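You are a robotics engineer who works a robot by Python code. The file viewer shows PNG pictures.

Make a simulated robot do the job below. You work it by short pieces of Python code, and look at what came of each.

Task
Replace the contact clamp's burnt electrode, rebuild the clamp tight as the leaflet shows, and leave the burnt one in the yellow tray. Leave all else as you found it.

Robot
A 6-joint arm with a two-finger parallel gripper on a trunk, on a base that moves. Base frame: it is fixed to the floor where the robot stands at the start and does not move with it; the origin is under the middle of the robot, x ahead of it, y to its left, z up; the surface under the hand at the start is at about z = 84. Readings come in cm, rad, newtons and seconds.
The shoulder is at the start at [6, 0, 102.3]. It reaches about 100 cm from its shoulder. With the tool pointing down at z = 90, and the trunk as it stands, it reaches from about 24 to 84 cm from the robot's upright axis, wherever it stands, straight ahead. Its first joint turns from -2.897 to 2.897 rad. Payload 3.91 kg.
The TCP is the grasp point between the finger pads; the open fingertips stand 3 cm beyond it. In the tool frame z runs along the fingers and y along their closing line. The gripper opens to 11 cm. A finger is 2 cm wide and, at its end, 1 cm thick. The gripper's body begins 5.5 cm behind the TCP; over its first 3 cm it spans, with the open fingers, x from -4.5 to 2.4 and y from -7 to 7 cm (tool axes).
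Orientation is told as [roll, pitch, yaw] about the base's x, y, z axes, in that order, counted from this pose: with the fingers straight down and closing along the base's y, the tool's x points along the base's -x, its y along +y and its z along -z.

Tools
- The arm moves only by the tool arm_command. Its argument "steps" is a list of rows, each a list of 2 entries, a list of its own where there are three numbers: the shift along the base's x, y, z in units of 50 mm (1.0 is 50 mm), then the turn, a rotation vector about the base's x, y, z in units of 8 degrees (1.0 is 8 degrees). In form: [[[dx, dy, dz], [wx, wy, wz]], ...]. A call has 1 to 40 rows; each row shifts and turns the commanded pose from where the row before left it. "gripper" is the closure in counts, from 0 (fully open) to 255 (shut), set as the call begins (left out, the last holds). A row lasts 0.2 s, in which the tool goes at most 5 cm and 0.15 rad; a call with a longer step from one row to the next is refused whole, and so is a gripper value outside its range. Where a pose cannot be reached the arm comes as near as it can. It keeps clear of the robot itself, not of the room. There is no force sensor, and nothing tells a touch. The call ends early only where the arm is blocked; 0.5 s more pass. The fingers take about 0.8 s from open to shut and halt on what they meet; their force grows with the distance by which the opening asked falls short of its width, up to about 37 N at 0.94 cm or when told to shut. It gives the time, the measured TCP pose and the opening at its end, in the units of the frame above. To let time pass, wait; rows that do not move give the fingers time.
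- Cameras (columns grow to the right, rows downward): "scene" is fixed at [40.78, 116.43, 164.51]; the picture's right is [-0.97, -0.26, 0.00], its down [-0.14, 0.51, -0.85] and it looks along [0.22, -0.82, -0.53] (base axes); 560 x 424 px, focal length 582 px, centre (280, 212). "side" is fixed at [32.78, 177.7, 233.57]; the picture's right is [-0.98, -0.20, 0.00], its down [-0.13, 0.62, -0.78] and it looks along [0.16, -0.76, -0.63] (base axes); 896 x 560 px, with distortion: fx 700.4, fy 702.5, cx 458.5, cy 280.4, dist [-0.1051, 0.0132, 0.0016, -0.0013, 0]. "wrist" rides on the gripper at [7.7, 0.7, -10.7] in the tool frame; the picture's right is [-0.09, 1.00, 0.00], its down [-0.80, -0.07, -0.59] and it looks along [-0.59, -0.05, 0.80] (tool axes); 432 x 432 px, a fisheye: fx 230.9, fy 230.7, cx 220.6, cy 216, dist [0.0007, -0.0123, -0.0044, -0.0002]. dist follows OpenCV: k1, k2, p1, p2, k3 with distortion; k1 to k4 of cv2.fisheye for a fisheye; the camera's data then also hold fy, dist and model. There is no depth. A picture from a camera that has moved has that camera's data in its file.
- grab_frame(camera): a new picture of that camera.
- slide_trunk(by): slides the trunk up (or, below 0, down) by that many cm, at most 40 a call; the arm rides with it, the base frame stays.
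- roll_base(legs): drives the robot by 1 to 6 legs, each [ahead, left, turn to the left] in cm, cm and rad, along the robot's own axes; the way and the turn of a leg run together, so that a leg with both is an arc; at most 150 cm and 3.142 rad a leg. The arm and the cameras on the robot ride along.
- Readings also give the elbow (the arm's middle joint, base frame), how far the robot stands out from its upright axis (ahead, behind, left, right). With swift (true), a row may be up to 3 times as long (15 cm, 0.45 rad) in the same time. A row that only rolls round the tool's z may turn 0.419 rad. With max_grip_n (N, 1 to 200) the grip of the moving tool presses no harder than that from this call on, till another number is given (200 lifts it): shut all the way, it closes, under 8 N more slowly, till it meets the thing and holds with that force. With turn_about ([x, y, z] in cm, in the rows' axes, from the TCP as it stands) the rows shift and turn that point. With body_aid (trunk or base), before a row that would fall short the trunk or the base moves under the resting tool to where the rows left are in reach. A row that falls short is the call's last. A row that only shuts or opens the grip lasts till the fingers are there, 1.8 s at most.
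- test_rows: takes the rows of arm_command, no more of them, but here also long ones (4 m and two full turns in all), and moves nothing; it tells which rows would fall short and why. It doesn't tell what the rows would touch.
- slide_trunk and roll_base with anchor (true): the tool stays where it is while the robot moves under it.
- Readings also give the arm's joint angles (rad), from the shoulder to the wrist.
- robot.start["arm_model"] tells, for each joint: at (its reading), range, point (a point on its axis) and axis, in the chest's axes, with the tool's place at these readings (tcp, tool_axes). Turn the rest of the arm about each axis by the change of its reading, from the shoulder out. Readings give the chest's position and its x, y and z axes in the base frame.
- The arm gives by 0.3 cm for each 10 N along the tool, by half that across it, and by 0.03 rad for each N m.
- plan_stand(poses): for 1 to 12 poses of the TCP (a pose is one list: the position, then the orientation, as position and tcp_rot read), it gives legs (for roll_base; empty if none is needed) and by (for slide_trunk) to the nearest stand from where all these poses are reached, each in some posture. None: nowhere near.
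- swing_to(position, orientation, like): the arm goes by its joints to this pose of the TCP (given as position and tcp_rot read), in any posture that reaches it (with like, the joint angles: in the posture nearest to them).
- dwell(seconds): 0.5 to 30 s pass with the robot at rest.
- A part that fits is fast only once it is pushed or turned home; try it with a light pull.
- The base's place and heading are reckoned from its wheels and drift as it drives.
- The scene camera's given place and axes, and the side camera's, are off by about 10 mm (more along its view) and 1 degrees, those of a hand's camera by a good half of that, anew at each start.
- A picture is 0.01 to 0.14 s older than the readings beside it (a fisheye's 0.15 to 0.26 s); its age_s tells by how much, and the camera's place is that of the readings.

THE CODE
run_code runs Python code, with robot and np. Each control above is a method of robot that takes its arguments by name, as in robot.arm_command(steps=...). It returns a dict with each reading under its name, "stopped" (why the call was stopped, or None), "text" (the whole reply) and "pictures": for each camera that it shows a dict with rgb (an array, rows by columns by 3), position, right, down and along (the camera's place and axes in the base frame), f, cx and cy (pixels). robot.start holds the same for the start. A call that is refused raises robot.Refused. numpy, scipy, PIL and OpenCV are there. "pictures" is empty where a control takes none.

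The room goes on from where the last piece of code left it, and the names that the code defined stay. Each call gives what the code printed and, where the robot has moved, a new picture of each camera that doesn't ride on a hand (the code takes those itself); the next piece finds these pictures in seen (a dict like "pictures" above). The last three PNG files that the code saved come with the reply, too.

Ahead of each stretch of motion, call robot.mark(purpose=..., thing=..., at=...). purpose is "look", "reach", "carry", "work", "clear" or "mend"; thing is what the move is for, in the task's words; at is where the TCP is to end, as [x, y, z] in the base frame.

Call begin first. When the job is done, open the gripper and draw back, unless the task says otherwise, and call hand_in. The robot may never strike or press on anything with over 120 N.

Request:
begin()

```text
The code runs in /workdir/runs/start0.
t: 0.0
position: [37.62, -31.87, 107.6]
tcp_rot: [-0.001, 0.0, 0.001]
opening: 11.01
joint angles: [0.642, 0.386, 0.0, 1.496, 0.0, 1.26, -0.642]
elbow: [15.21, -6.77, 144.01]
trunk travel left (down, up): [-43.8, 10.2]
robot x, y, heading: [-0.33, 0.35, 0.0]
stands out: [46.9, 28.0, 28.0, 38.9]
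chest position: [0.08, -0.06, 102.18]
chest axes: [[1.0, 0.0, -0.0005], [0.0, 1.0, 0.0009], [0.0005, -0.0009, 1.0]]
at 0 s; pictures: scene, side
```

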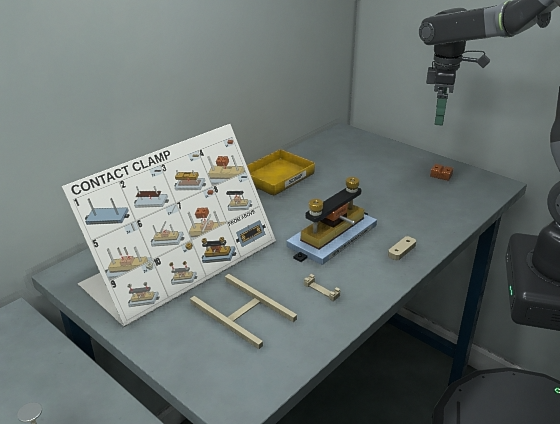

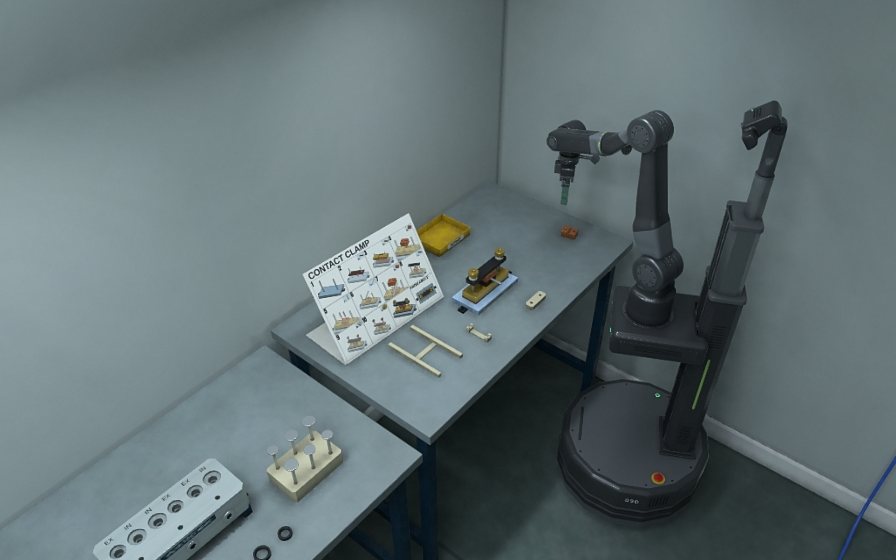

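```python
from PIL import Image
import cv2, os, json
print(robot.start.keys())
print(robot.start['arm_model'])
print(robot.start['text'])
for k,v in robot.start['pictures'].items():
    print(k,{a:b for a,b in v.items() if a!='rgb'})
r=robot.grab_frame(camera='wrist')
print(r.keys()); print(r['text'])
w=r['pictures']['wrist']
print({a:b for a,b in w.items() if a!='rgb'})
def save(a,name,s=1,box=None):
    im=Image.fromarray(np.asarray(a).astype(np.uint8))
    if box: im=im.crop(box)
    im=im.resize((int(im.width*s),int(im.height*s)),Image.LANCZOS); im.save(name)
sc=robot.start['pictures']['scene']; sd=robot.start['pictures']['side']
save(w['rgb'],'w.png',2)
save(sc['rgb'],'leaf.png',5,(55,115,285,335))
save(sc['rgb'],'cl.png',5,(230,140,470,350))
```

```text
dict_keys(['stopped', 'text', 't', 'position', 'tcp_rot', 'opening', 'joint angles', 'elbow', 'trunk travel left (down, up)', 'robot x, y, heading', 'stands out', 'chest position', 'chest axes', 'pictures', 'arm_model'])
{'at': [0.64211, 0.38642, 0.0, 1.49505, 0.0, 1.26013, -0.64211], 'range': [[-2.86234, 2.86234], [-1.46608, 2.05949], [0.0, 0.0], [0.03491, 2.6529], [-2.86234, 2.86234], [-2.00713, 2.00713], [-3.00197, 3.00197]], 'point': [[5.96, 0.07, -17.99], [5.95, 0.09, 0.01], [9.83, -2.81, 11.97], [15.19, -6.8, 41.74], [22.76, -12.46, 33.47], [37.53, -31.64, 26.01], [37.53, -31.65, 19.01]], 'axis': [[0.0005, -0.0009, -1.0], [0.5988, 0.8009, -0.0004], [0.0, 0.0, 0.0], [0.5988, 0.8009, -0.0004], [0.7627, -0.5704, -0.3048], [0.5988, 0.8009, -0.0004], [0.0005, -0.0009, -1.0]], 'slides': [False, False, False, False, False, False, False], 'tcp': [37.54, -31.66, 5.51], 'tool_axes': [[-1.0, -0.0001, -0.0005], [-0.0001, 1.0, -0.0009], [0.0005, -0.0009, -1.0]]}
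t: 0.0
position: [37.62, -31.87, 107.6]
tcp_rot: [-0.001, 0.0, 0.001]
opening: 11.01
joint angles: [0.642, 0.386, 0.0, 1.496, 0.0, 1.26, -0.642]
elbow: [15.21, -6.77, 144.01]
trunk travel left (down, up): [-43.8, 10.2]
robot x, y, heading: [-0.33, 0.35, 0.0]
stands out: [46.9, 28.0, 28.0, 38.9]
chest position: [0.08, -0.06, 102.18]
chest axes: [[1.0, 0.0, -0.0005], [0.0, 1.0, 0.0009], [0.0005, -0.0009, 1.0]]
scene {'position': array([ 40.78, 116.43, 164.51]), 'right': array([-0.9666, -0.2562,  0.    ]), 'down': array([-0.1361,  0.5133, -0.8473]), 'along': array([ 0.2171, -0.819 , -0.5311]), 'f': 582.5, 'cx': 280.0, 'cy': 212.0, 'age_s': 0.046}
wrist {'position': array([ 29.84, -31.22, 118.42]), 'right': array([0.0886, 0.996 , 0.0011]), 'down': array([ 0.8025, -0.072 ,  0.5923]), 'along': array([ 0.5901, -0.0516, -0.8058]), 'f': 230.9, 'cx': 220.6, 'cy': 216.0, 'fy': 230.7, 'dist': array([ 0.0007, -0.0123, -0.0044, -0.0002]), 'model': 'fisheye', 'age_s': 0.196}
side {'position': array([ 32.78, 177.7 , 233.57]), 'right': array([-0.9789, -0.2042,  0.    ]), 'down': array([-0.1287,  0.6171, -0.7763]), 'along': array([ 0.1585, -0.76  , -0.6303]), 'f': 700.4, 'cx': 458.5, 'cy': 280.4, 'fy': 702.5, 'dist': array([-0.1051,  0.0132,  0.0016, -0.0013,  0.    ]), 'model': 'radial', 'age_s': 0.052}
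dict_keys(['stopped', 'text', 'taken', 'pictures'])
taken
{'position': array([ 29.84, -31.22, 118.42]), 'right': array([0.0886, 0.996 , 0.0011]), 'down': array([ 0.8025, -0.072 ,  0.5923]), 'along': array([ 0.5901, -0.0516, -0.8058]), 'f': 230.9, 'cx': 220.6, 'cy': 216.0, 'fy': 230.7, 'dist': array([ 0.0007, -0.0123, -0.0044, -0.0002]), 'model': 'fisheye', 'age_s': 0.196}
at 0 s; pictures: w.png, leaf.png, cl.png
```

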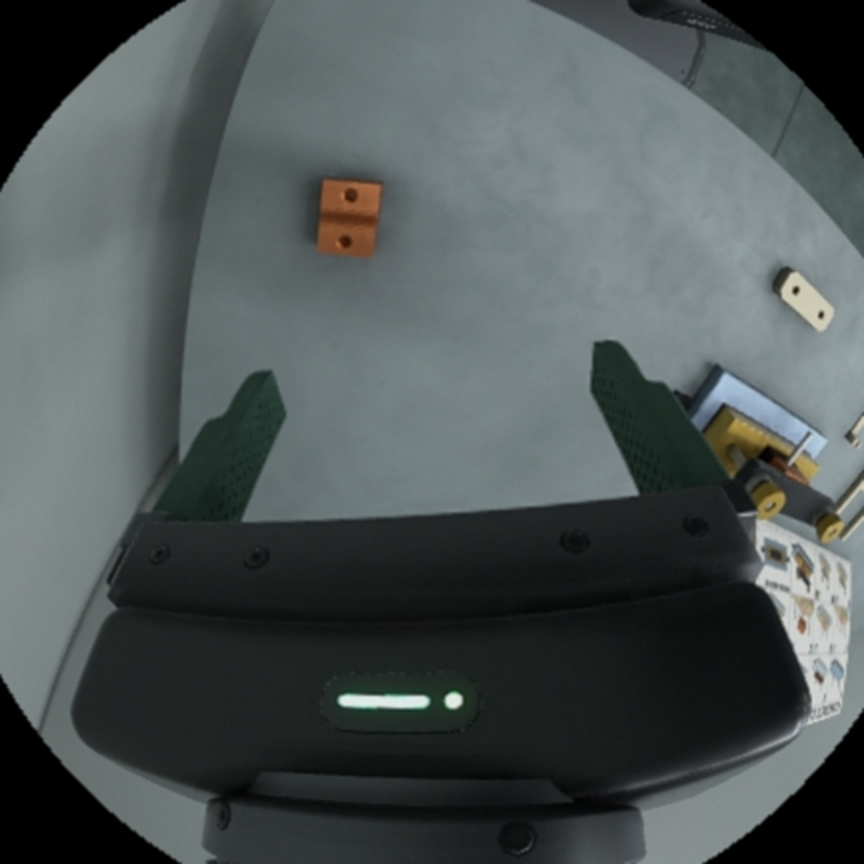

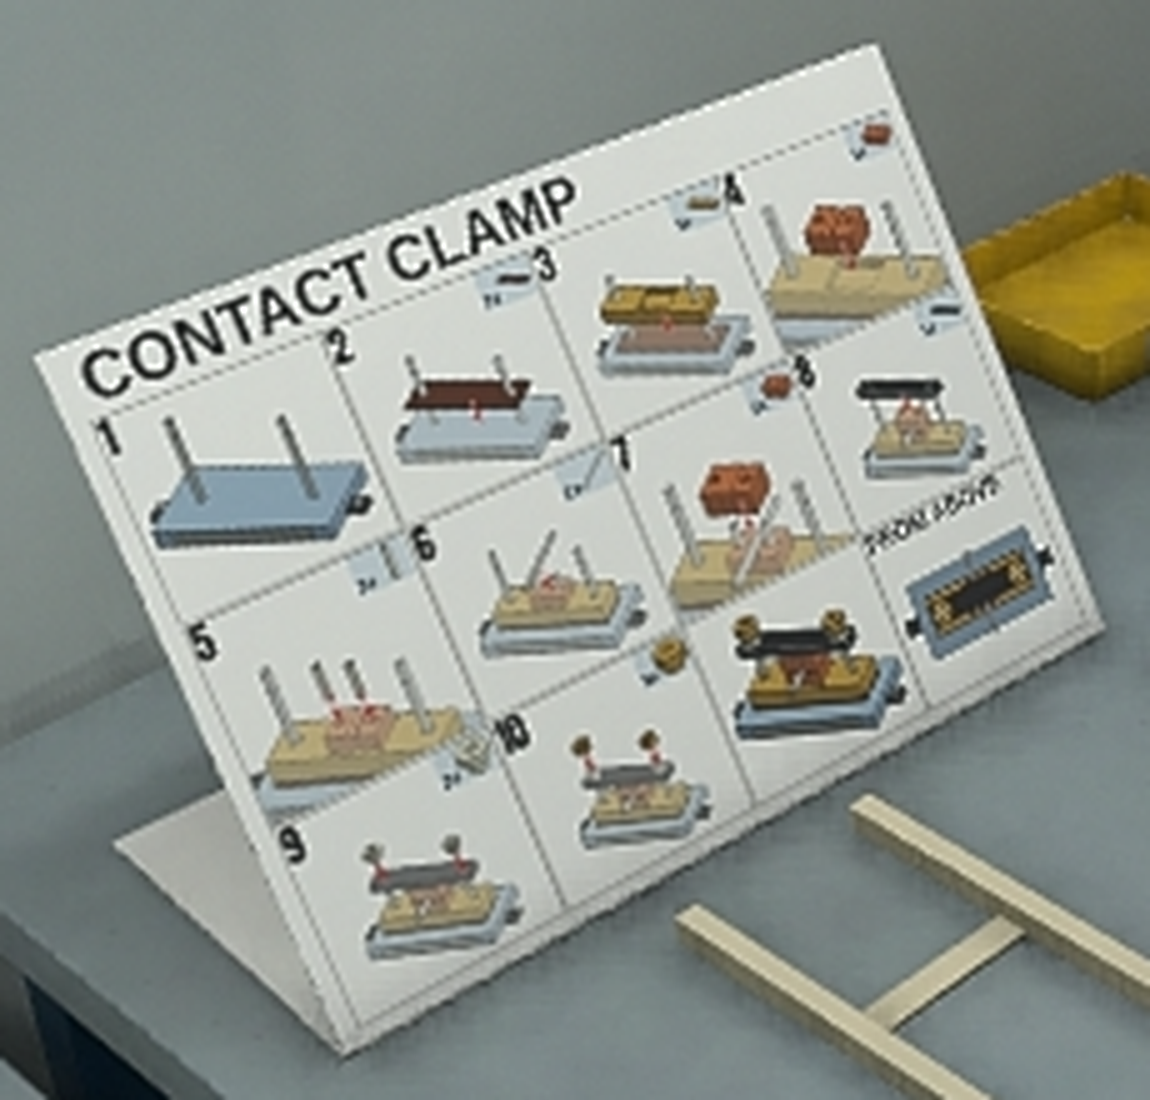

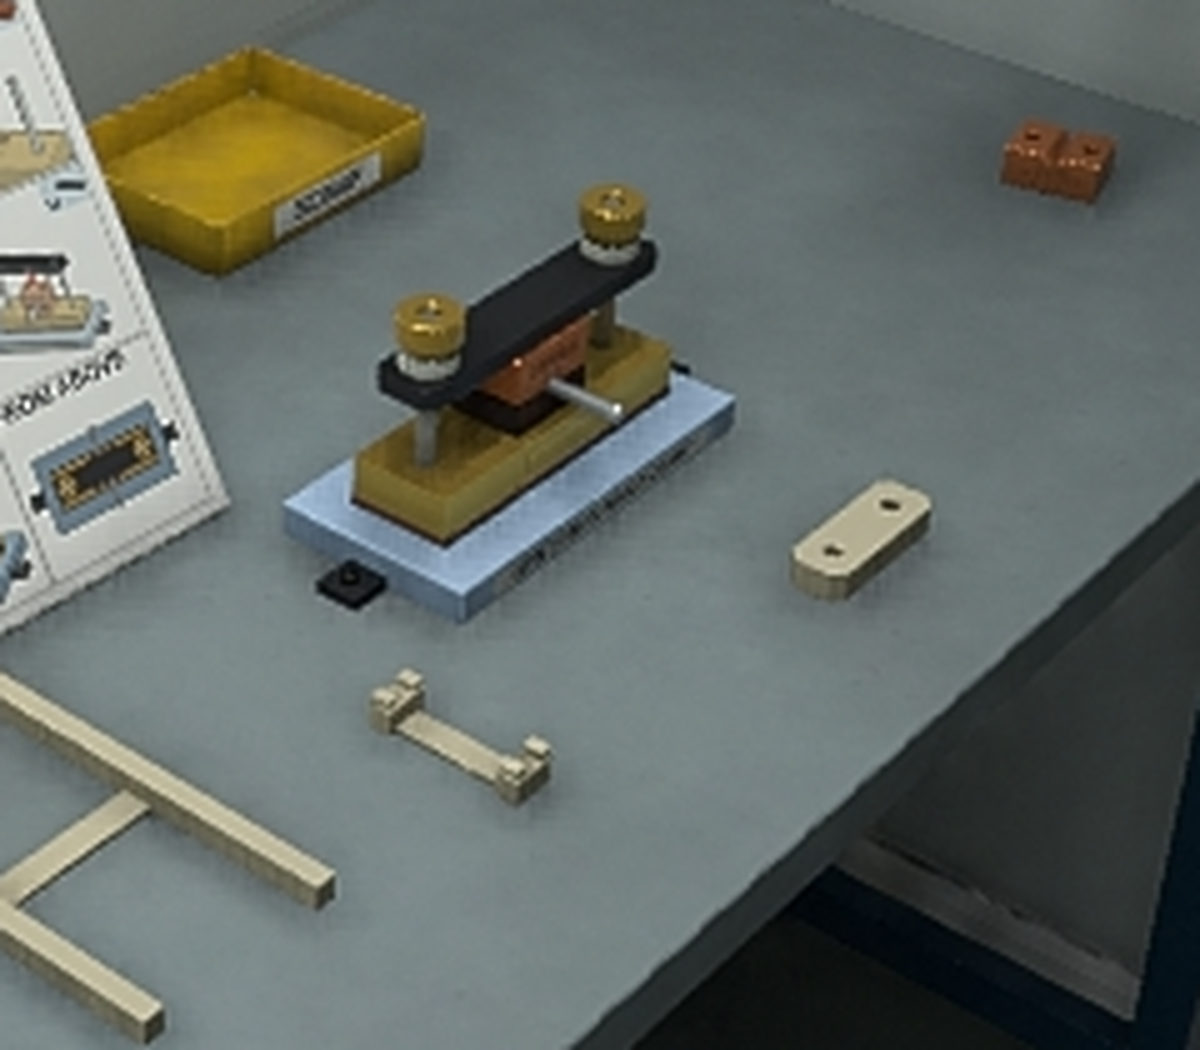

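```python
from scipy.spatial.transform import Rotation as Rot
from scipy.optimize import least_squares
def Rc(c): return np.array([c['right'],c['down'],c['along']],float)
def proj(c,P):
    P=np.atleast_2d(np.asarray(P,float)); q=(P-c['position'])@Rc(c).T
    fx=c['f']; fy=c.get('fy',fx); m=c.get('model')
    if m=='fisheye':
        r=np.hypot(q[:,0],q[:,1]); th=np.arctan2(r,q[:,2]); k=c['dist']
        td=th*(1+k[0]*th**2+k[1]*th**4+k[2]*th**6+k[3]*th**8)
        s=td/np.maximum(r,1e-9); x=q[:,0]*s; y=q[:,1]*s
    else:
        x=q[:,0]/q[:,2]; y=q[:,1]/q[:,2]
        if m=='radial':
            k1,k2,p1,p2,k3=c['dist']; r2=x*x+y*y; g=1+k1*r2+k2*r2**2+k3*r2**3
            x,y=x*g+2*p1*x*y+p2*(r2+2*x*x), y*g+p1*(r2+2*y*y)+2*p2*x*y
    return np.c_[x*fx+c['cx'],y*fy+c['cy']]
def ray(c,uv):
    fx=c['f']; fy=c.get('fy',fx); m=c.get('model')
    x=(uv[0]-c['cx'])/fx; y=(uv[1]-c['cy'])/fy
    if m=='fisheye':
        td=np.hypot(x,y); th=td; k=c['dist']
        for i in range(30): th=td/(1+k[0]*th**2+k[1]*th**4+k[2]*th**6+k[3]*th**8)
        d=np.array([x/max(td,1e-9)*np.sin(th),y/max(td,1e-9)*np.sin(th),np.cos(th)])
    else:
        if m=='radial':
            x,y=cv2.undistortPoints(np.array([[[x,y]]]),np.eye(3),np.array(c['dist']))[0,0]
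        d=np.array([x,y,1.])
    d=d@Rc(c); return d/np.linalg.norm(d)
def onz(c,uv,z):
    d=ray(c,uv); return c['position']+d*(z-c['position'][2])/d[2]
def tri(obs):
    A=np.zeros((3,3)); b=np.zeros(3)
    for c,uv in obs:
        d=ray(c,uv); M=np.eye(3)-np.outer(d,d); A+=M; b+=M@c['position']
    p=np.linalg.solve(A,b)
    return p,[np.round(proj(c,p)[0]-uv,1) for c,uv in obs]
fr=[robot.grab_frame(camera='scene')['pictures']['scene']['rgb'].astype(float) for i in range(6)]
print([np.abs(f-fr[0]).mean() for f in fr])
scm=np.mean(fr,0)
src=np.array([[35,355],[875,42],[1105,630],[345,1058]])/5+[55,115]-0.5
H=cv2.getPerspectiveTransform(src.astype(np.float32),np.float32([[0,0],[1400,0],[1400,1000],[0,1000]]))
cv2.imwrite('leaf.png',cv2.warpPerspective(scm.astype(np.uint8),H,(1400,1000),flags=cv2.INTER_CUBIC)[:,:,::-1])
save(sd['rgb'],'sd.png',5,(380,200,600,390))
for n,uv in dict(nutL=(430,310),nutR=(612,200),new=(1060,160),bc=(462,620),bl=(287,530),br=(735,420),pinh=(862,550),rest=(460,760),tray=(250,180)).items():
    u=np.array(uv)/5+[230,140]-0.5
    print(n,[np.round(onz(sc,u,z),1) for z in (84,93)])
```

```text
[np.float64(0.0), np.float64(0.8059243036837377), np.float64(0.8079781558849956), np.float64(0.8098354672057502), np.float64(0.807846192722372), np.float64(0.808899090296496)]
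nutL [array([ 65.9, -15.3,  84. ]), array([63.1, -0.6, 93. ])]
nutR [array([ 58.3, -29.9,  84. ]), array([ 56.4, -13.5,  93. ])]
new [array([ 33.7, -41.4,  84. ]), array([ 34.5, -23.8,  93. ])]
bc [array([58.8, 11.2, 84. ]), array([56.8, 23. , 93. ])]
bl [array([68.2,  6.4, 84. ]), array([65.2, 18.7, 93. ])]
br [array([48.8, -8.7, 84. ]), array([47.9,  5.3, 93. ])]
pinh [array([41.6,  1. , 84. ]), array([41.5, 13.9, 93. ])]
rest [array([56.9, 20.9, 84. ]), array([55.1, 31.6, 93. ])]
tray [array([ 78.9, -26.9,  84. ]), array([ 74.7, -10.9,  93. ])]
at 0 s; pictures: leaf.png, sd.png
```

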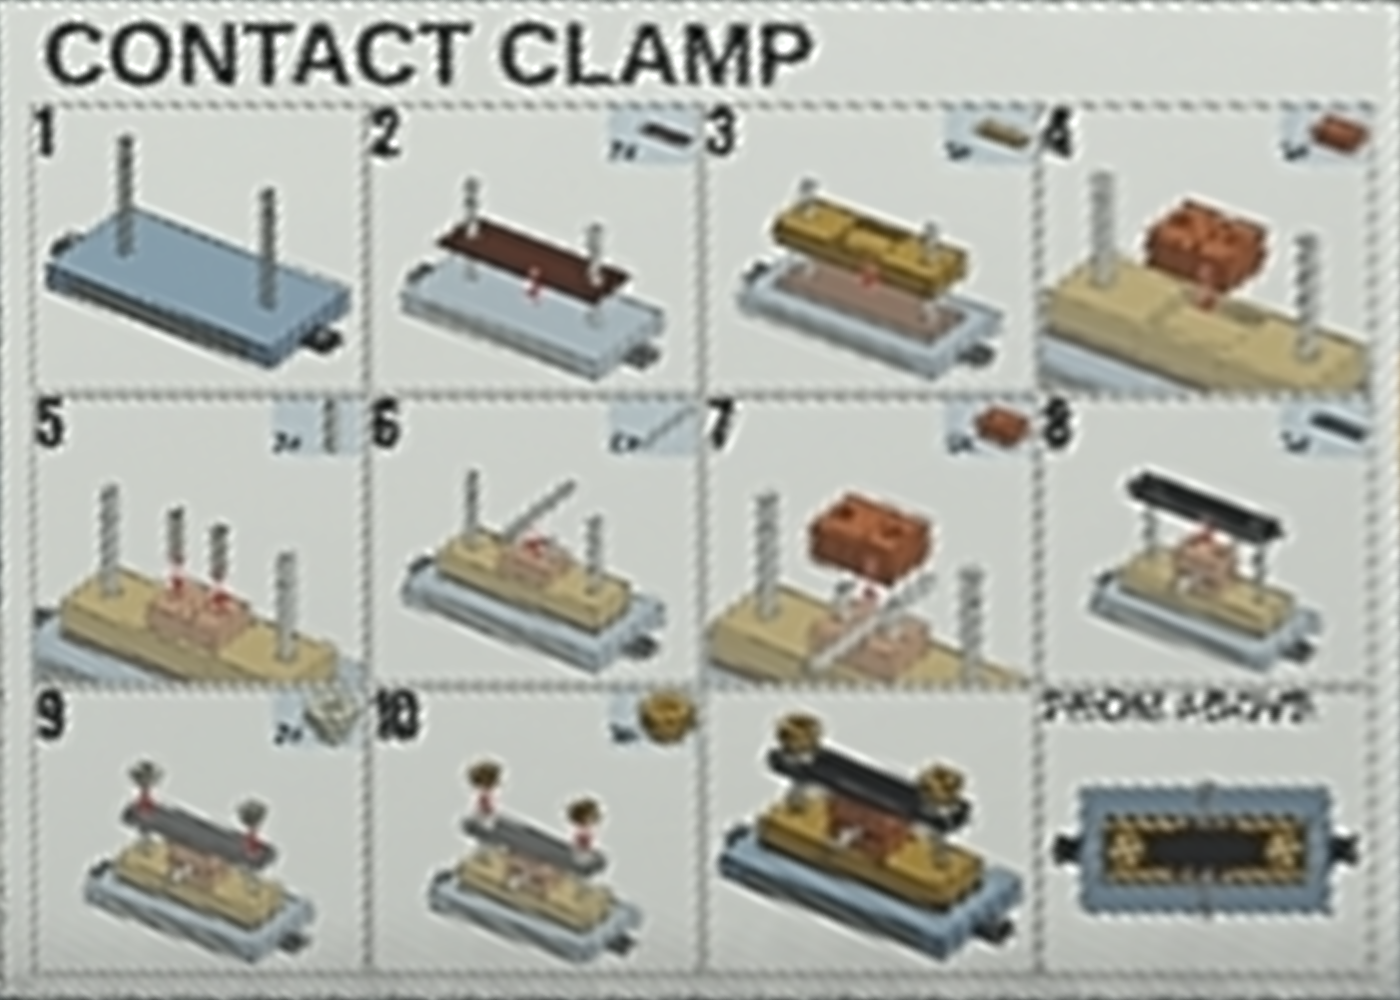

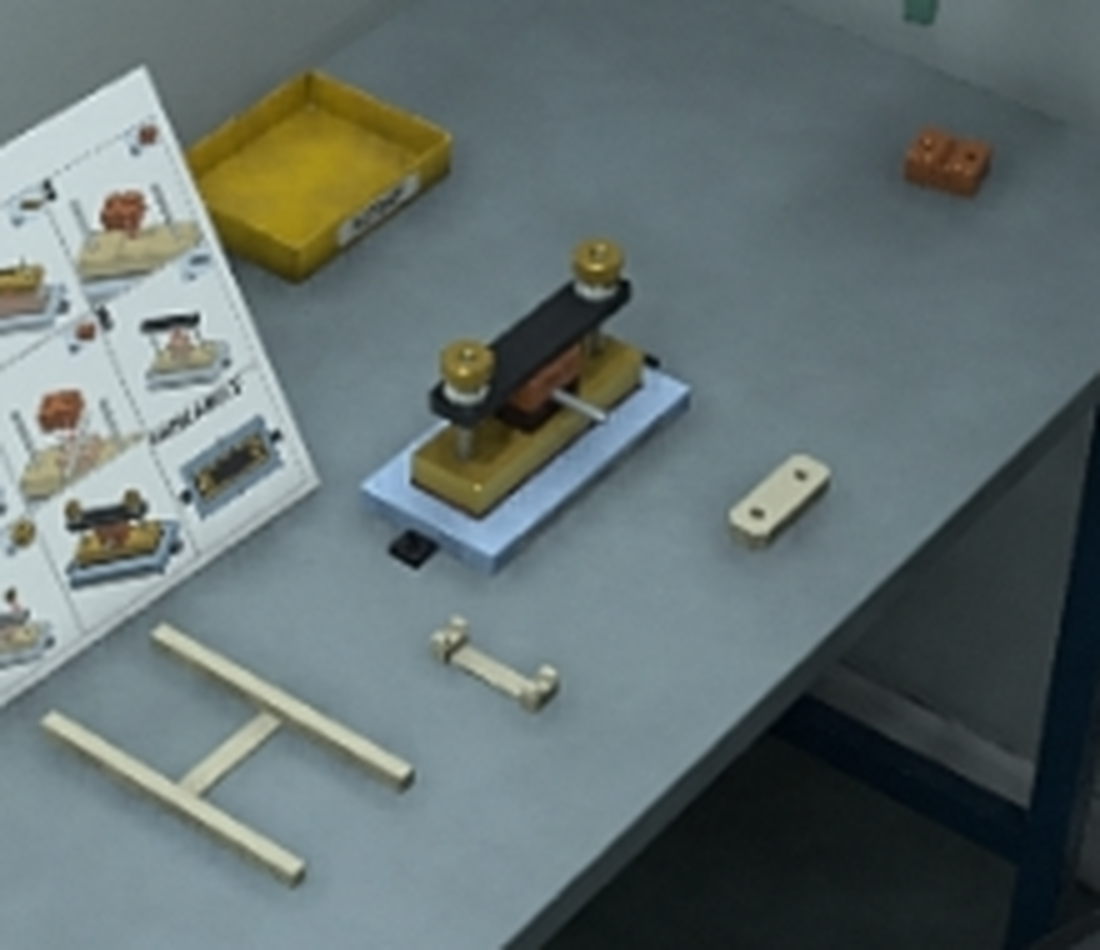

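```python
from PIL import ImageDraw
def grab(cam,n=8):
    ps=[robot.grab_frame(camera=cam)['pictures'][cam] for i in range(n)]
    c=dict(ps[-1]); c['rgb']=np.mean([p['rgb'].astype(float) for p in ps],0); return c
def zoom(c,box,s,name,pts=None,gam=1.0,grid=10):
    a=np.clip(np.asarray(c['rgb'],float),0,255); a=255*(a/255)**gam
    x0,y0,x1,y1=box
    M=np.float32([[s,0,-x0*s],[0,s,-y0*s]])
    b=cv2.warpAffine(a.astype(np.float32),M,(int((x1-x0)*s),int((y1-y0)*s)),flags=cv2.INTER_CUBIC)
    im=Image.fromarray(np.clip(b,0,255).astype(np.uint8)); d=ImageDraw.Draw(im)
    if grid:
        for x in range(-(-x0//grid)*grid,x1,grid): d.line([((x-x0)*s,0),((x-x0)*s,8)],fill='white'); d.text(((x-x0)*s+2,8),str(x),fill='white')
        for y in range(-(-y0//grid)*grid,y1,grid): d.line([(0,(y-y0)*s),(8,(y-y0)*s)],fill='white'); d.text((10,(y-y0)*s-5),str(y),fill='white')
    if pts is not None:
        for p in pts:
            x,y=(p[0]-x0)*s,(p[1]-y0)*s; d.ellipse([x-1.5,y-1.5,x+1.5,y+1.5],fill='red')
    if name: im.save(name)
    return im
SC0=grab('scene'); SD0=grab('side'); W0=grab('wrist')
W0['tcp']=np.array(robot.start['position']); W0['rot']=np.array(robot.start['tcp_rot'])
zoom(SC0,(280,165,390,275),10,'a.png',gam=.8)
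zoom(W0,(330,120,432,290),7,'b.png',gam=.8)
zoom(W0,(140,70,210,140),10,'c.png',gam=.8)
```

```text
at 0 s; pictures: a.png, b.png, c.png
```

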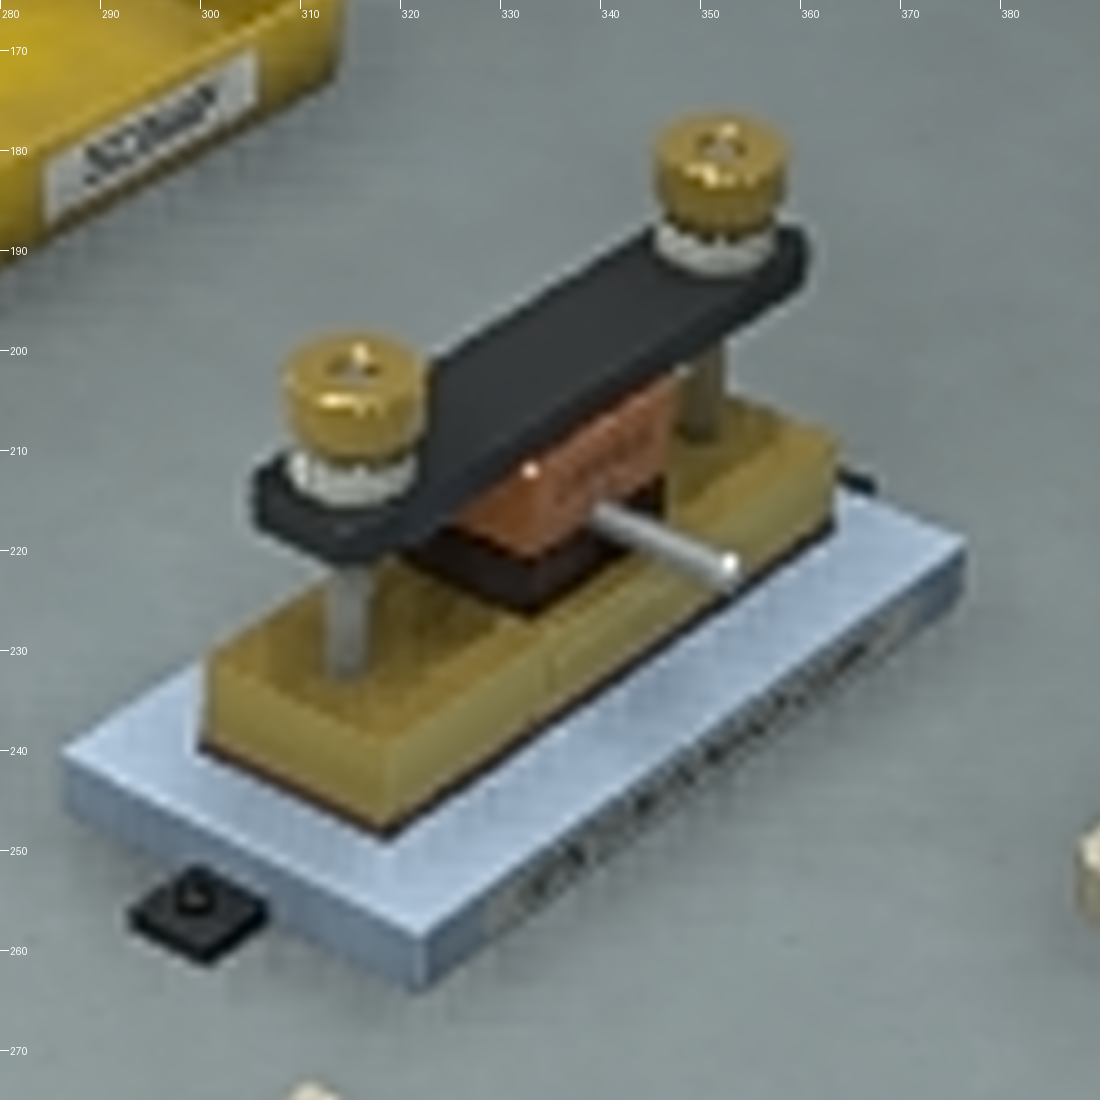

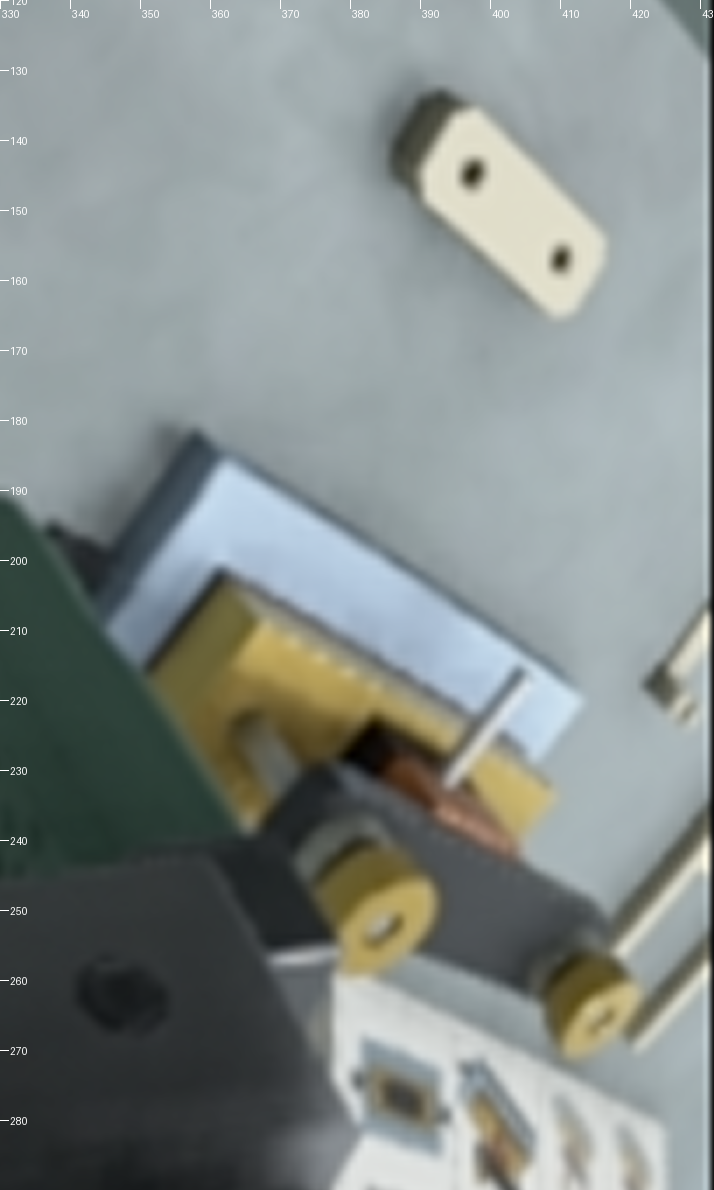

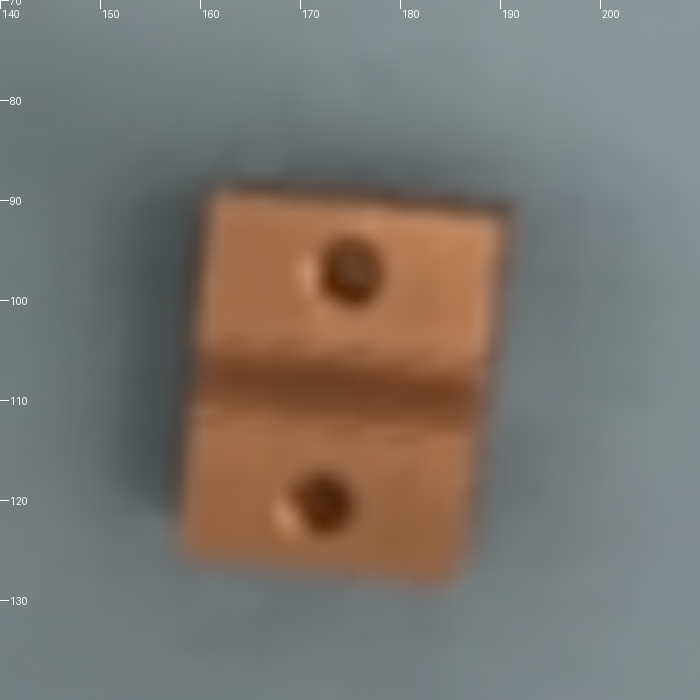

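```python
obs=dict(
 nutL=[(SC0,(315.5,201.7)),(W0,(415.7,265.4))],
 nutR=[(SC0,(352.1,179.6)),(W0,(385,252))],
 bc=[(SC0,(322.3,258.3)),(W0,(413,220))],
 br=[(SC0,(376.8,219)),(W0,(362,185.7))],
 rod=[(SC0,(353.3,222.2)),(W0,(404.3,216.5))],
 ph1=[(SC0,(396,249.7)),(W0,(410,157))],
 ph2=[(SC0,(407.5,240.5)),(W0,(397.4,144.8))],
 h1=[(SC0,(436,166.7)),(W0,(172.3,120.5))],
 h2=[(SC0,(448,169.5)),(W0,(175.2,97.2))])
for k,o in obs.items():
    p,e=tri(o); print(k,np.round(p,2),e)
zoom(SC0,(380,150,470,270),9,'a.png',gam=.8)
zoom(SC0,(180,260,350,360),7,'b.png',gam=.8)
zoom(SD0,(440,235,560,350),9,'c.png',gam=.8)
```

```text
nutL [61.73  6.13 96.98] [array([0.2, 0.3]), array([-0.1,  0.3])]
nutR [55.39 -6.15 97.  ] [array([0.1, 0.2]), array([-0.1,  0.3])]
bc [58.68 11.95 86.08] [array([-0.2, -0.2]), array([ 0. , -0.3])]
br [48.8  -7.31 86.26] [array([-0.4, -0.2]), array([ 0. , -0.5])]
rod [53.42  2.45 90.66] [array([-0.2, -0.1]), array([ 0. , -0.2])]
ph1 [42.95  3.99 85.8 ] [array([-0.2, -0.1]), array([ 0. , -0.3])]
ph2 [40.7  -0.4  85.83] [array([-0.3, -0.1]), array([ 0. , -0.4])]
h1 [ 35.81 -38.35  86.95] [array([-0.8, -0.3]), array([ 0.1, -1.7])]
h2 [ 32.53 -37.46  86.94] [array([-1.1, -0.3]), array([-0. , -2.2])]
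at 0 s; pictures: a.png, b.png, c.png
```

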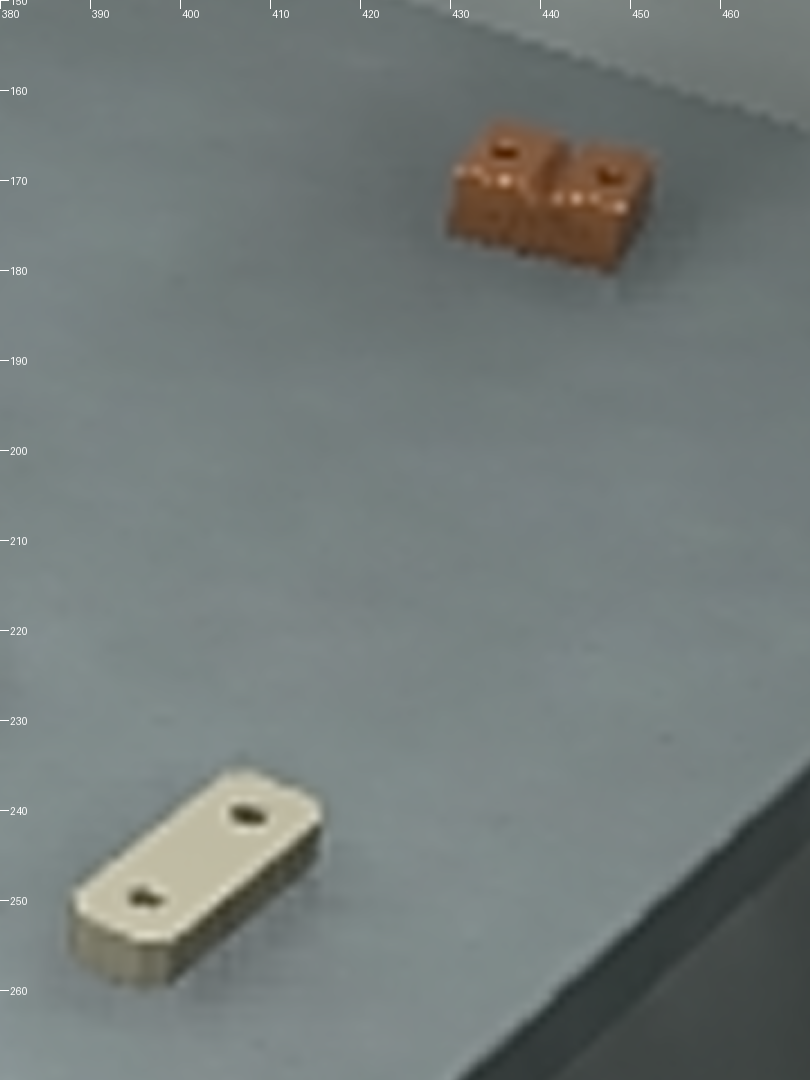

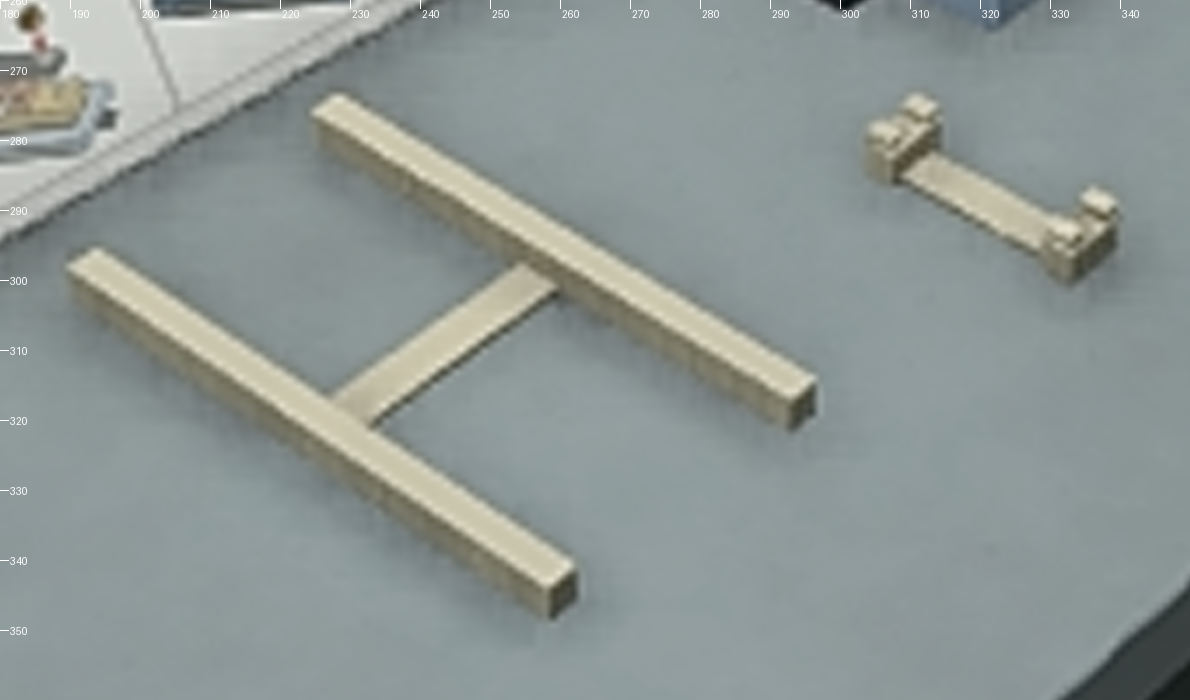

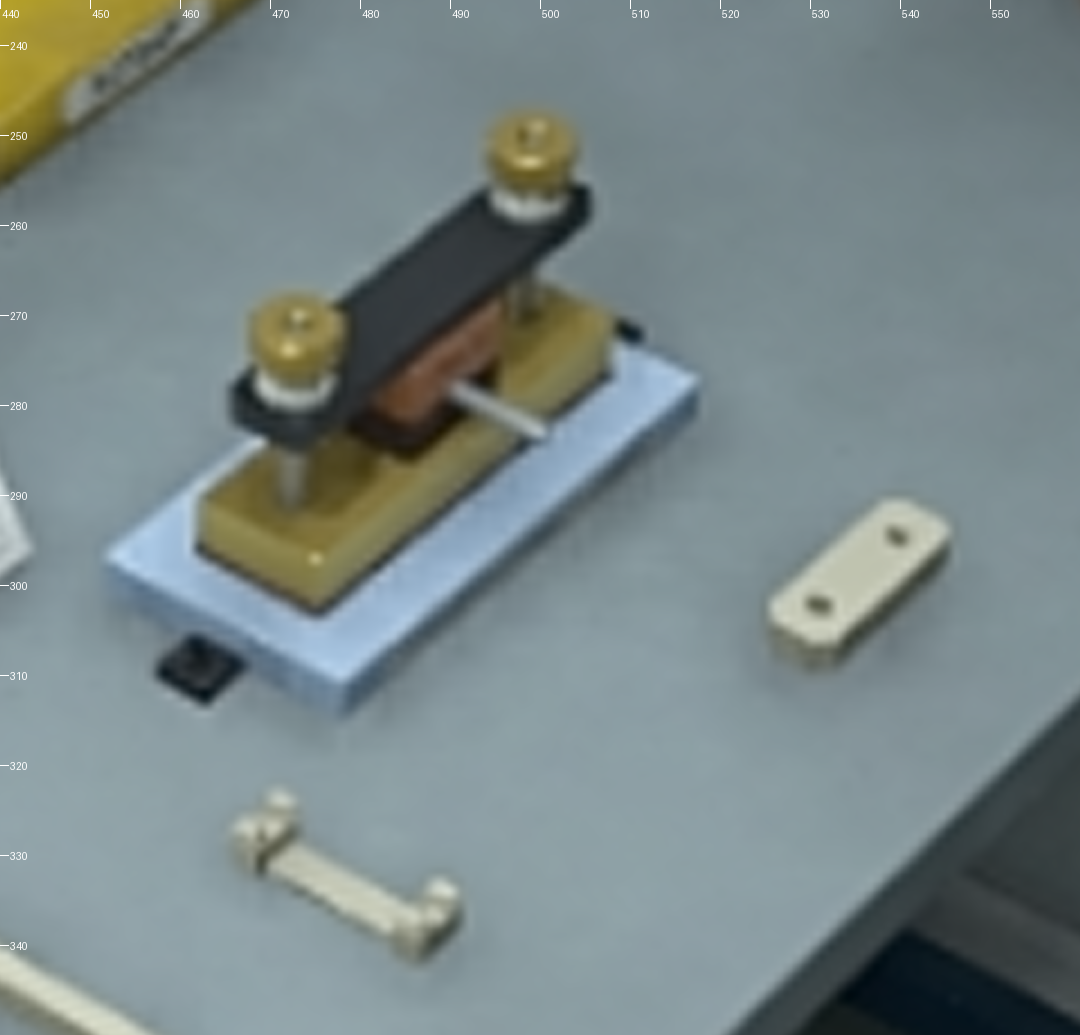

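```python
R0=np.diag([-1.,1.,-1.])
def Rtool(rpy): return Rot.from_euler('xyz',rpy).as_matrix()@R0
CMD=dict(p=np.array(robot.start['position'],float),yaw=0.0)   # commanded pose, yaw in degrees (unwrapped)
LAST=dict(robot.start); VIEWS={'W0':W0}; LOG=[]
def cnt(w): return int(round(np.clip(255*(1-w/11.0),0,255)))
def show(r):
    print('t',r['t'],'pos',r['position'],'rot',np.round(np.degrees(r['tcp_rot']),2),'open',r['opening'],'cmd',np.round(CMD['p'],2),round(CMD['yaw'],1),'j',r['joint angles'],'STOP' if r['stopped'] else '',r['stopped'] or '')
def send(poses,w=None,force=None,quiet=False):
    global LAST
    rows=[]; p=CMD['p'].copy(); y=CMD['yaw']
    for q in poses:
        rows.append([list(map(float,(np.array(q[:3])-p)/5)),[0.,0.,float((q[3]-y)/8)]]); p=np.array(q[:3],float); y=q[3]
    for i in range(0,len(rows),40):
        kw={}
        if w is not None: kw['gripper']=cnt(w)
        if force is not None: kw['max_grip_n']=force
        r=robot.arm_command(steps=rows[i:i+40],**kw); LAST=r
        q=poses[min(i+40,len(rows))-1]; CMD['p']=np.array(q[:3],float); CMD['yaw']=float(q[3])
        LOG.append((CMD['p'].copy(),CMD['yaw'],r['position'],r['tcp_rot'],r['opening']))
        if r['stopped']: show(r); print(r['text']); raise RuntimeError('stopped')
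    if not quiet: show(r)
    return r
def path(wps,v=4.0,wy=8.2,blend=2.0,acc=1.5,vend=None):
    # flowing path through waypoints [x,y,z,yaw]; v cm/row, wy deg/row, rounded corners
    P=[np.r_[CMD['p'],CMD['yaw']]]+[np.array(q,float) for q in wps]
    pts=[P[0]]
    for i in range(1,len(P)-1):
        a,b,c=P[i-1],P[i],P[i+1]; la=np.linalg.norm((b-a)[:3]); lc=np.linalg.norm((c-b)[:3])
        if la<1e-6 or lc<1e-6 or blend<=0: pts.append(b); continue
        s=b+(a-b)*min(blend/la,.5); e=b+(c-b)*min(blend/lc,.5)
        for t in np.linspace(0,1,12): pts.append((1-t)**2*s+2*t*(1-t)*b+t*t*e)
    pts.append(P[-1]); D=[pts[0]]
    for a,b in zip(pts[:-1],pts[1:]):
        n=int(max(np.linalg.norm((b-a)[:3])/.05,abs(b[3]-a[3])/.2))+1
        D+= [a+(b-a)*k/n for k in range(1,n+1)]
    D=np.array(D); dd=np.diff(D,axis=0)
    ds=np.maximum(np.maximum(np.linalg.norm(dd[:,:3],axis=1),np.abs(dd[:,3])*v/wy),1e-9)
    S=np.r_[0,np.cumsum(ds)]; m=(S[1:]+S[:-1])/2
    sp=np.minimum(v,np.minimum(np.sqrt(2*acc*m),np.sqrt(2*(vend or acc)*(S[-1]-m))))+1e-9
    T=np.r_[0,np.cumsum(ds/sp)]; n=max(1,int(np.ceil(T[-1])))
    return [np.array([np.interp(T[-1]*k/n,T,D[:,j]) for j in range(4)]) for k in range(1,n+1)]
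def go(wps,w=None,force=None,**k): return send(path(wps,**k),w,force)
def here(): return np.r_[CMD['p'],CMD['yaw']]
def view(name,n=6):
    c=grab('wrist',n); c['tcp']=np.array(LAST['position']); c['rot']=np.array(LAST['tcp_rot']); c['cmd']=here(); c['open']=LAST['opening']; c['j']=LAST['joint angles']; VIEWS[name]=c; return c
robot.mark(purpose='reach',thing='right nut',at=[55.4,-6.15,98.7])
go([[48,-16.5,107,-60]])
c=view('W1'); zoom(c,(0,0,432,432),2.5,'a.png',grid=50)
go([[54,-8.3,106,-120]])
c=view('W2'); zoom(c,(0,0,432,432),2.5,'b.png',grid=50)
print(LAST['text'])
```

```text
t 3.2 pos [47.96, -16.34, 107.14] rot [ -0.11   0.17 -59.64] open 11.01 cmd [ 48.  -16.5 107. ] -60.0 j [0.225, 0.396, 0.0, 1.496, 0.002, 1.253, 0.819]  
t 5.6 pos [54.02, -8.04, 105.99] rot [  -0.23   -0.29 -120.09] open 11.01 cmd [ 54.   -8.3 106. ] -120.0 j [0.03, 0.485, 0.0, 1.407, -0.003, 1.255, 2.066]  
t: 5.6
position: [54.02, -8.04, 105.99]
tcp_rot: [-0.004, -0.005, -2.096]
opening: 11.01
joint angles: [0.03, 0.485, 0.0, 1.407, -0.003, 1.255, 2.066]
elbow: [21.48, -0.7, 142.51]
joints allow a turn about the tool's z of: [0.873, -5.061]
trunk travel left (down, up): [-43.8, 10.2]
robot x, y, heading: [-0.33, 0.35, 0.0]
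stands out: [61.0, 28.0, 28.0, 28.0]
chest position: [0.08, -0.07, 102.31]
chest axes: [[1.0, 0.0, -0.0011], [0.0, 1.0, 0.0001], [0.0011, -0.0001, 1.0]]
at 6 s; pictures: scene, side, a.png, b.png
```

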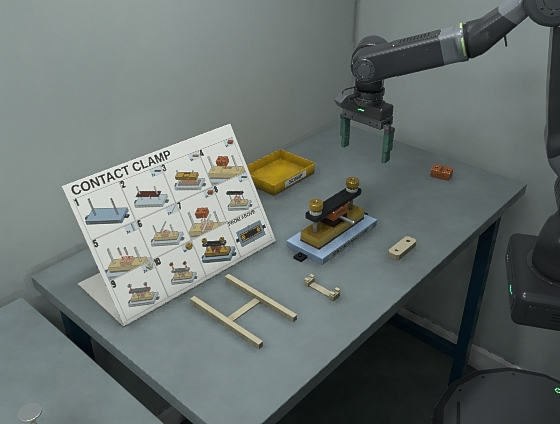

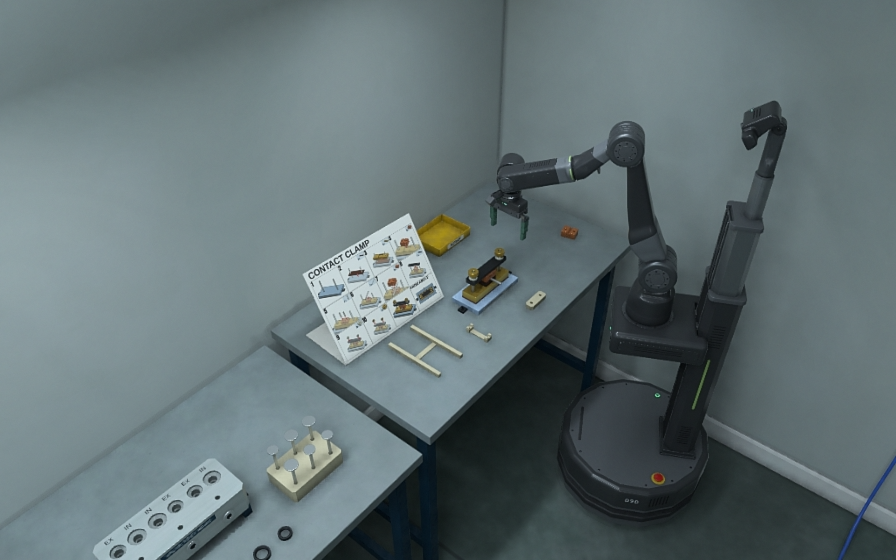

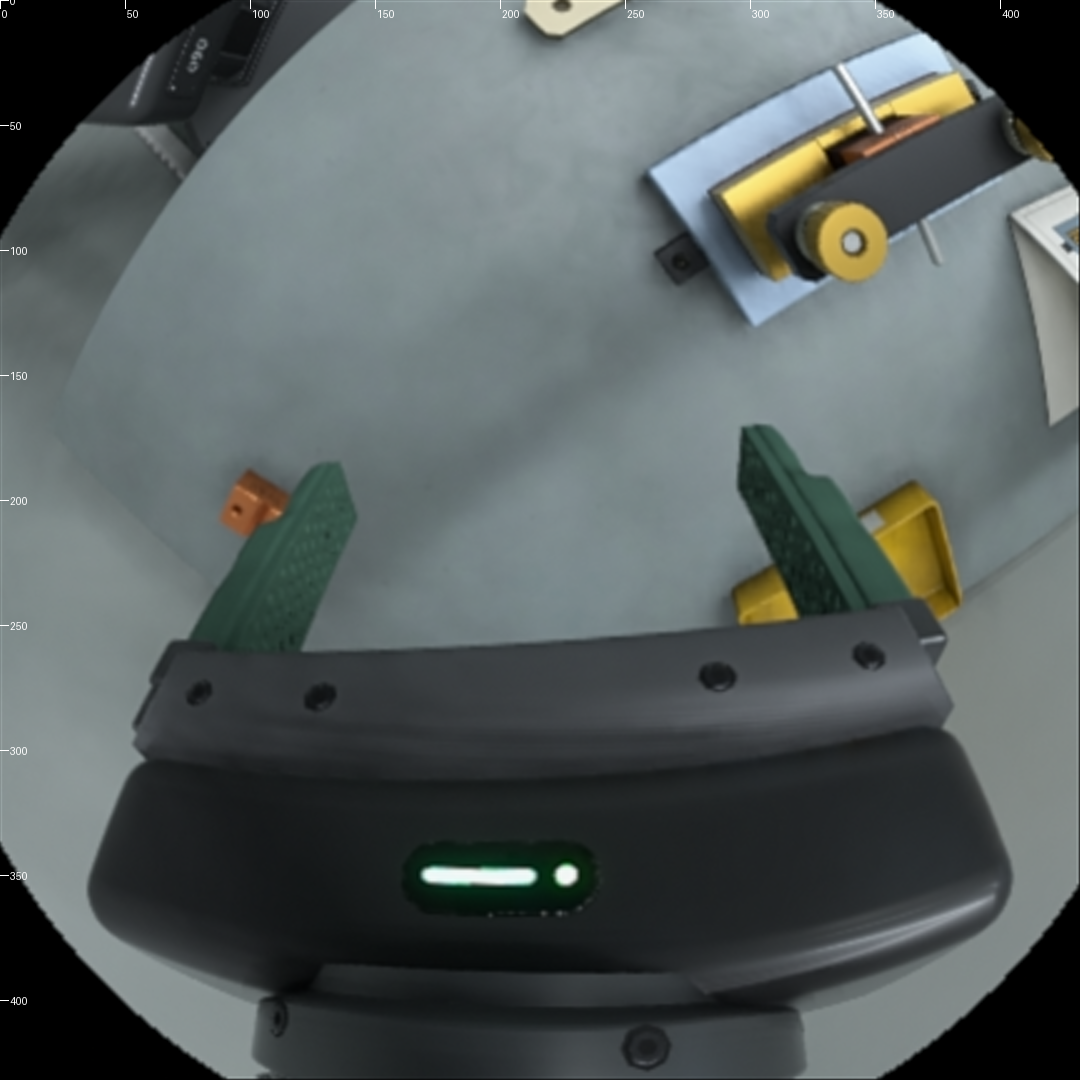

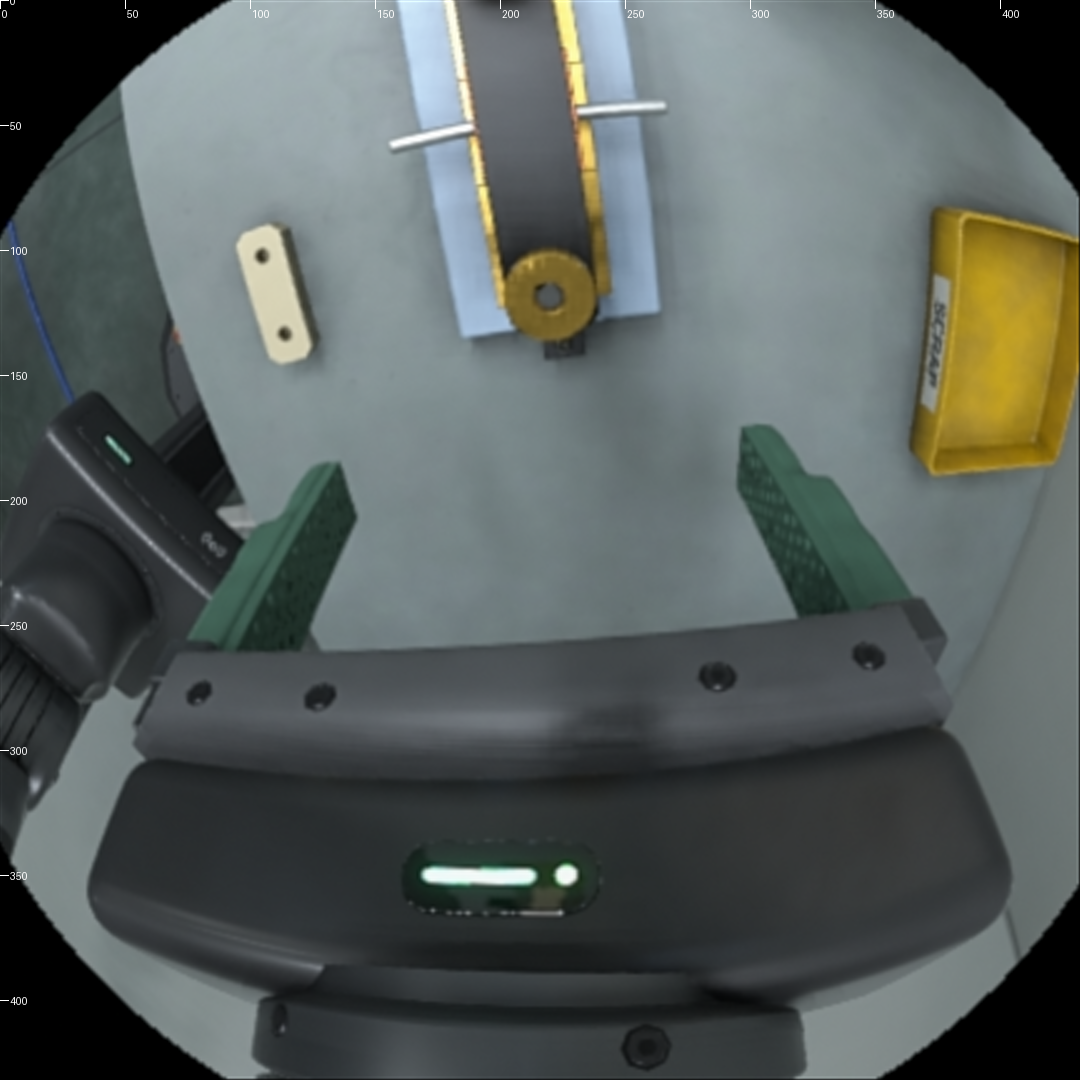

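```python
AM=robot.start['arm_model']
def fk(r):
    q=np.array(r['joint angles'])-np.array(AM['at']); p=np.array(AM['tcp'],float); R=np.array(AM['tool_axes'],float).T
    for i in range(6,-1,-1):
        a=np.array(AM['axis'][i],float)
        if not a.any(): continue
        M=Rot.from_rotvec(a/np.linalg.norm(a)*q[i]).as_matrix(); o=np.array(AM['point'][i]); p=o+M@(p-o); R=M@R
    C=np.array(r['chest axes']).T
    return np.array(r['chest position'])+C@p, C@R
def fks(r):
    p,R=fk(r); return np.round(p,2),np.round(Rot.from_matrix(R@R0).as_euler('xyz',degrees=True),2)
print(fks(robot.start),fks(LAST))
go([[55.3,-6.3,102.5,-172]],w=6.0)
print(fks(LAST))
c=view('W3'); zoom(c,(0,0,432,432),2.5,'a.png',grid=50)
zoom(VIEWS['W1'],(200,0,432,150),5.5,'b.png',grid=10)
zoom(VIEWS['W2'],(85,0,285,160),6.5,'c.png',grid=10)
```

```text
(array([ 37.6 , -31.7 , 107.63]), array([0.01, 0.02, 0.01])) (array([ 53.91,  -7.99, 106.08]), array([  -0.2 ,   -0.35, -120.03]))
t 7.7 pos [55.27, -6.22, 102.62] rot [-1.7000e-01 -6.0000e-02 -1.7206e+02] open 5.97 cmd [ 55.3  -6.3 102.5] -172.0 j [-0.007, 0.541, 0.0, 1.426, 0.003, 1.176, 3.011]  
(array([ 55.18,  -6.1 , 102.7 ]), array([-1.3000e-01, -1.0000e-01, -1.7218e+02]))
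at 8 s; pictures: scene, side, a.png, b.png, c.png
```

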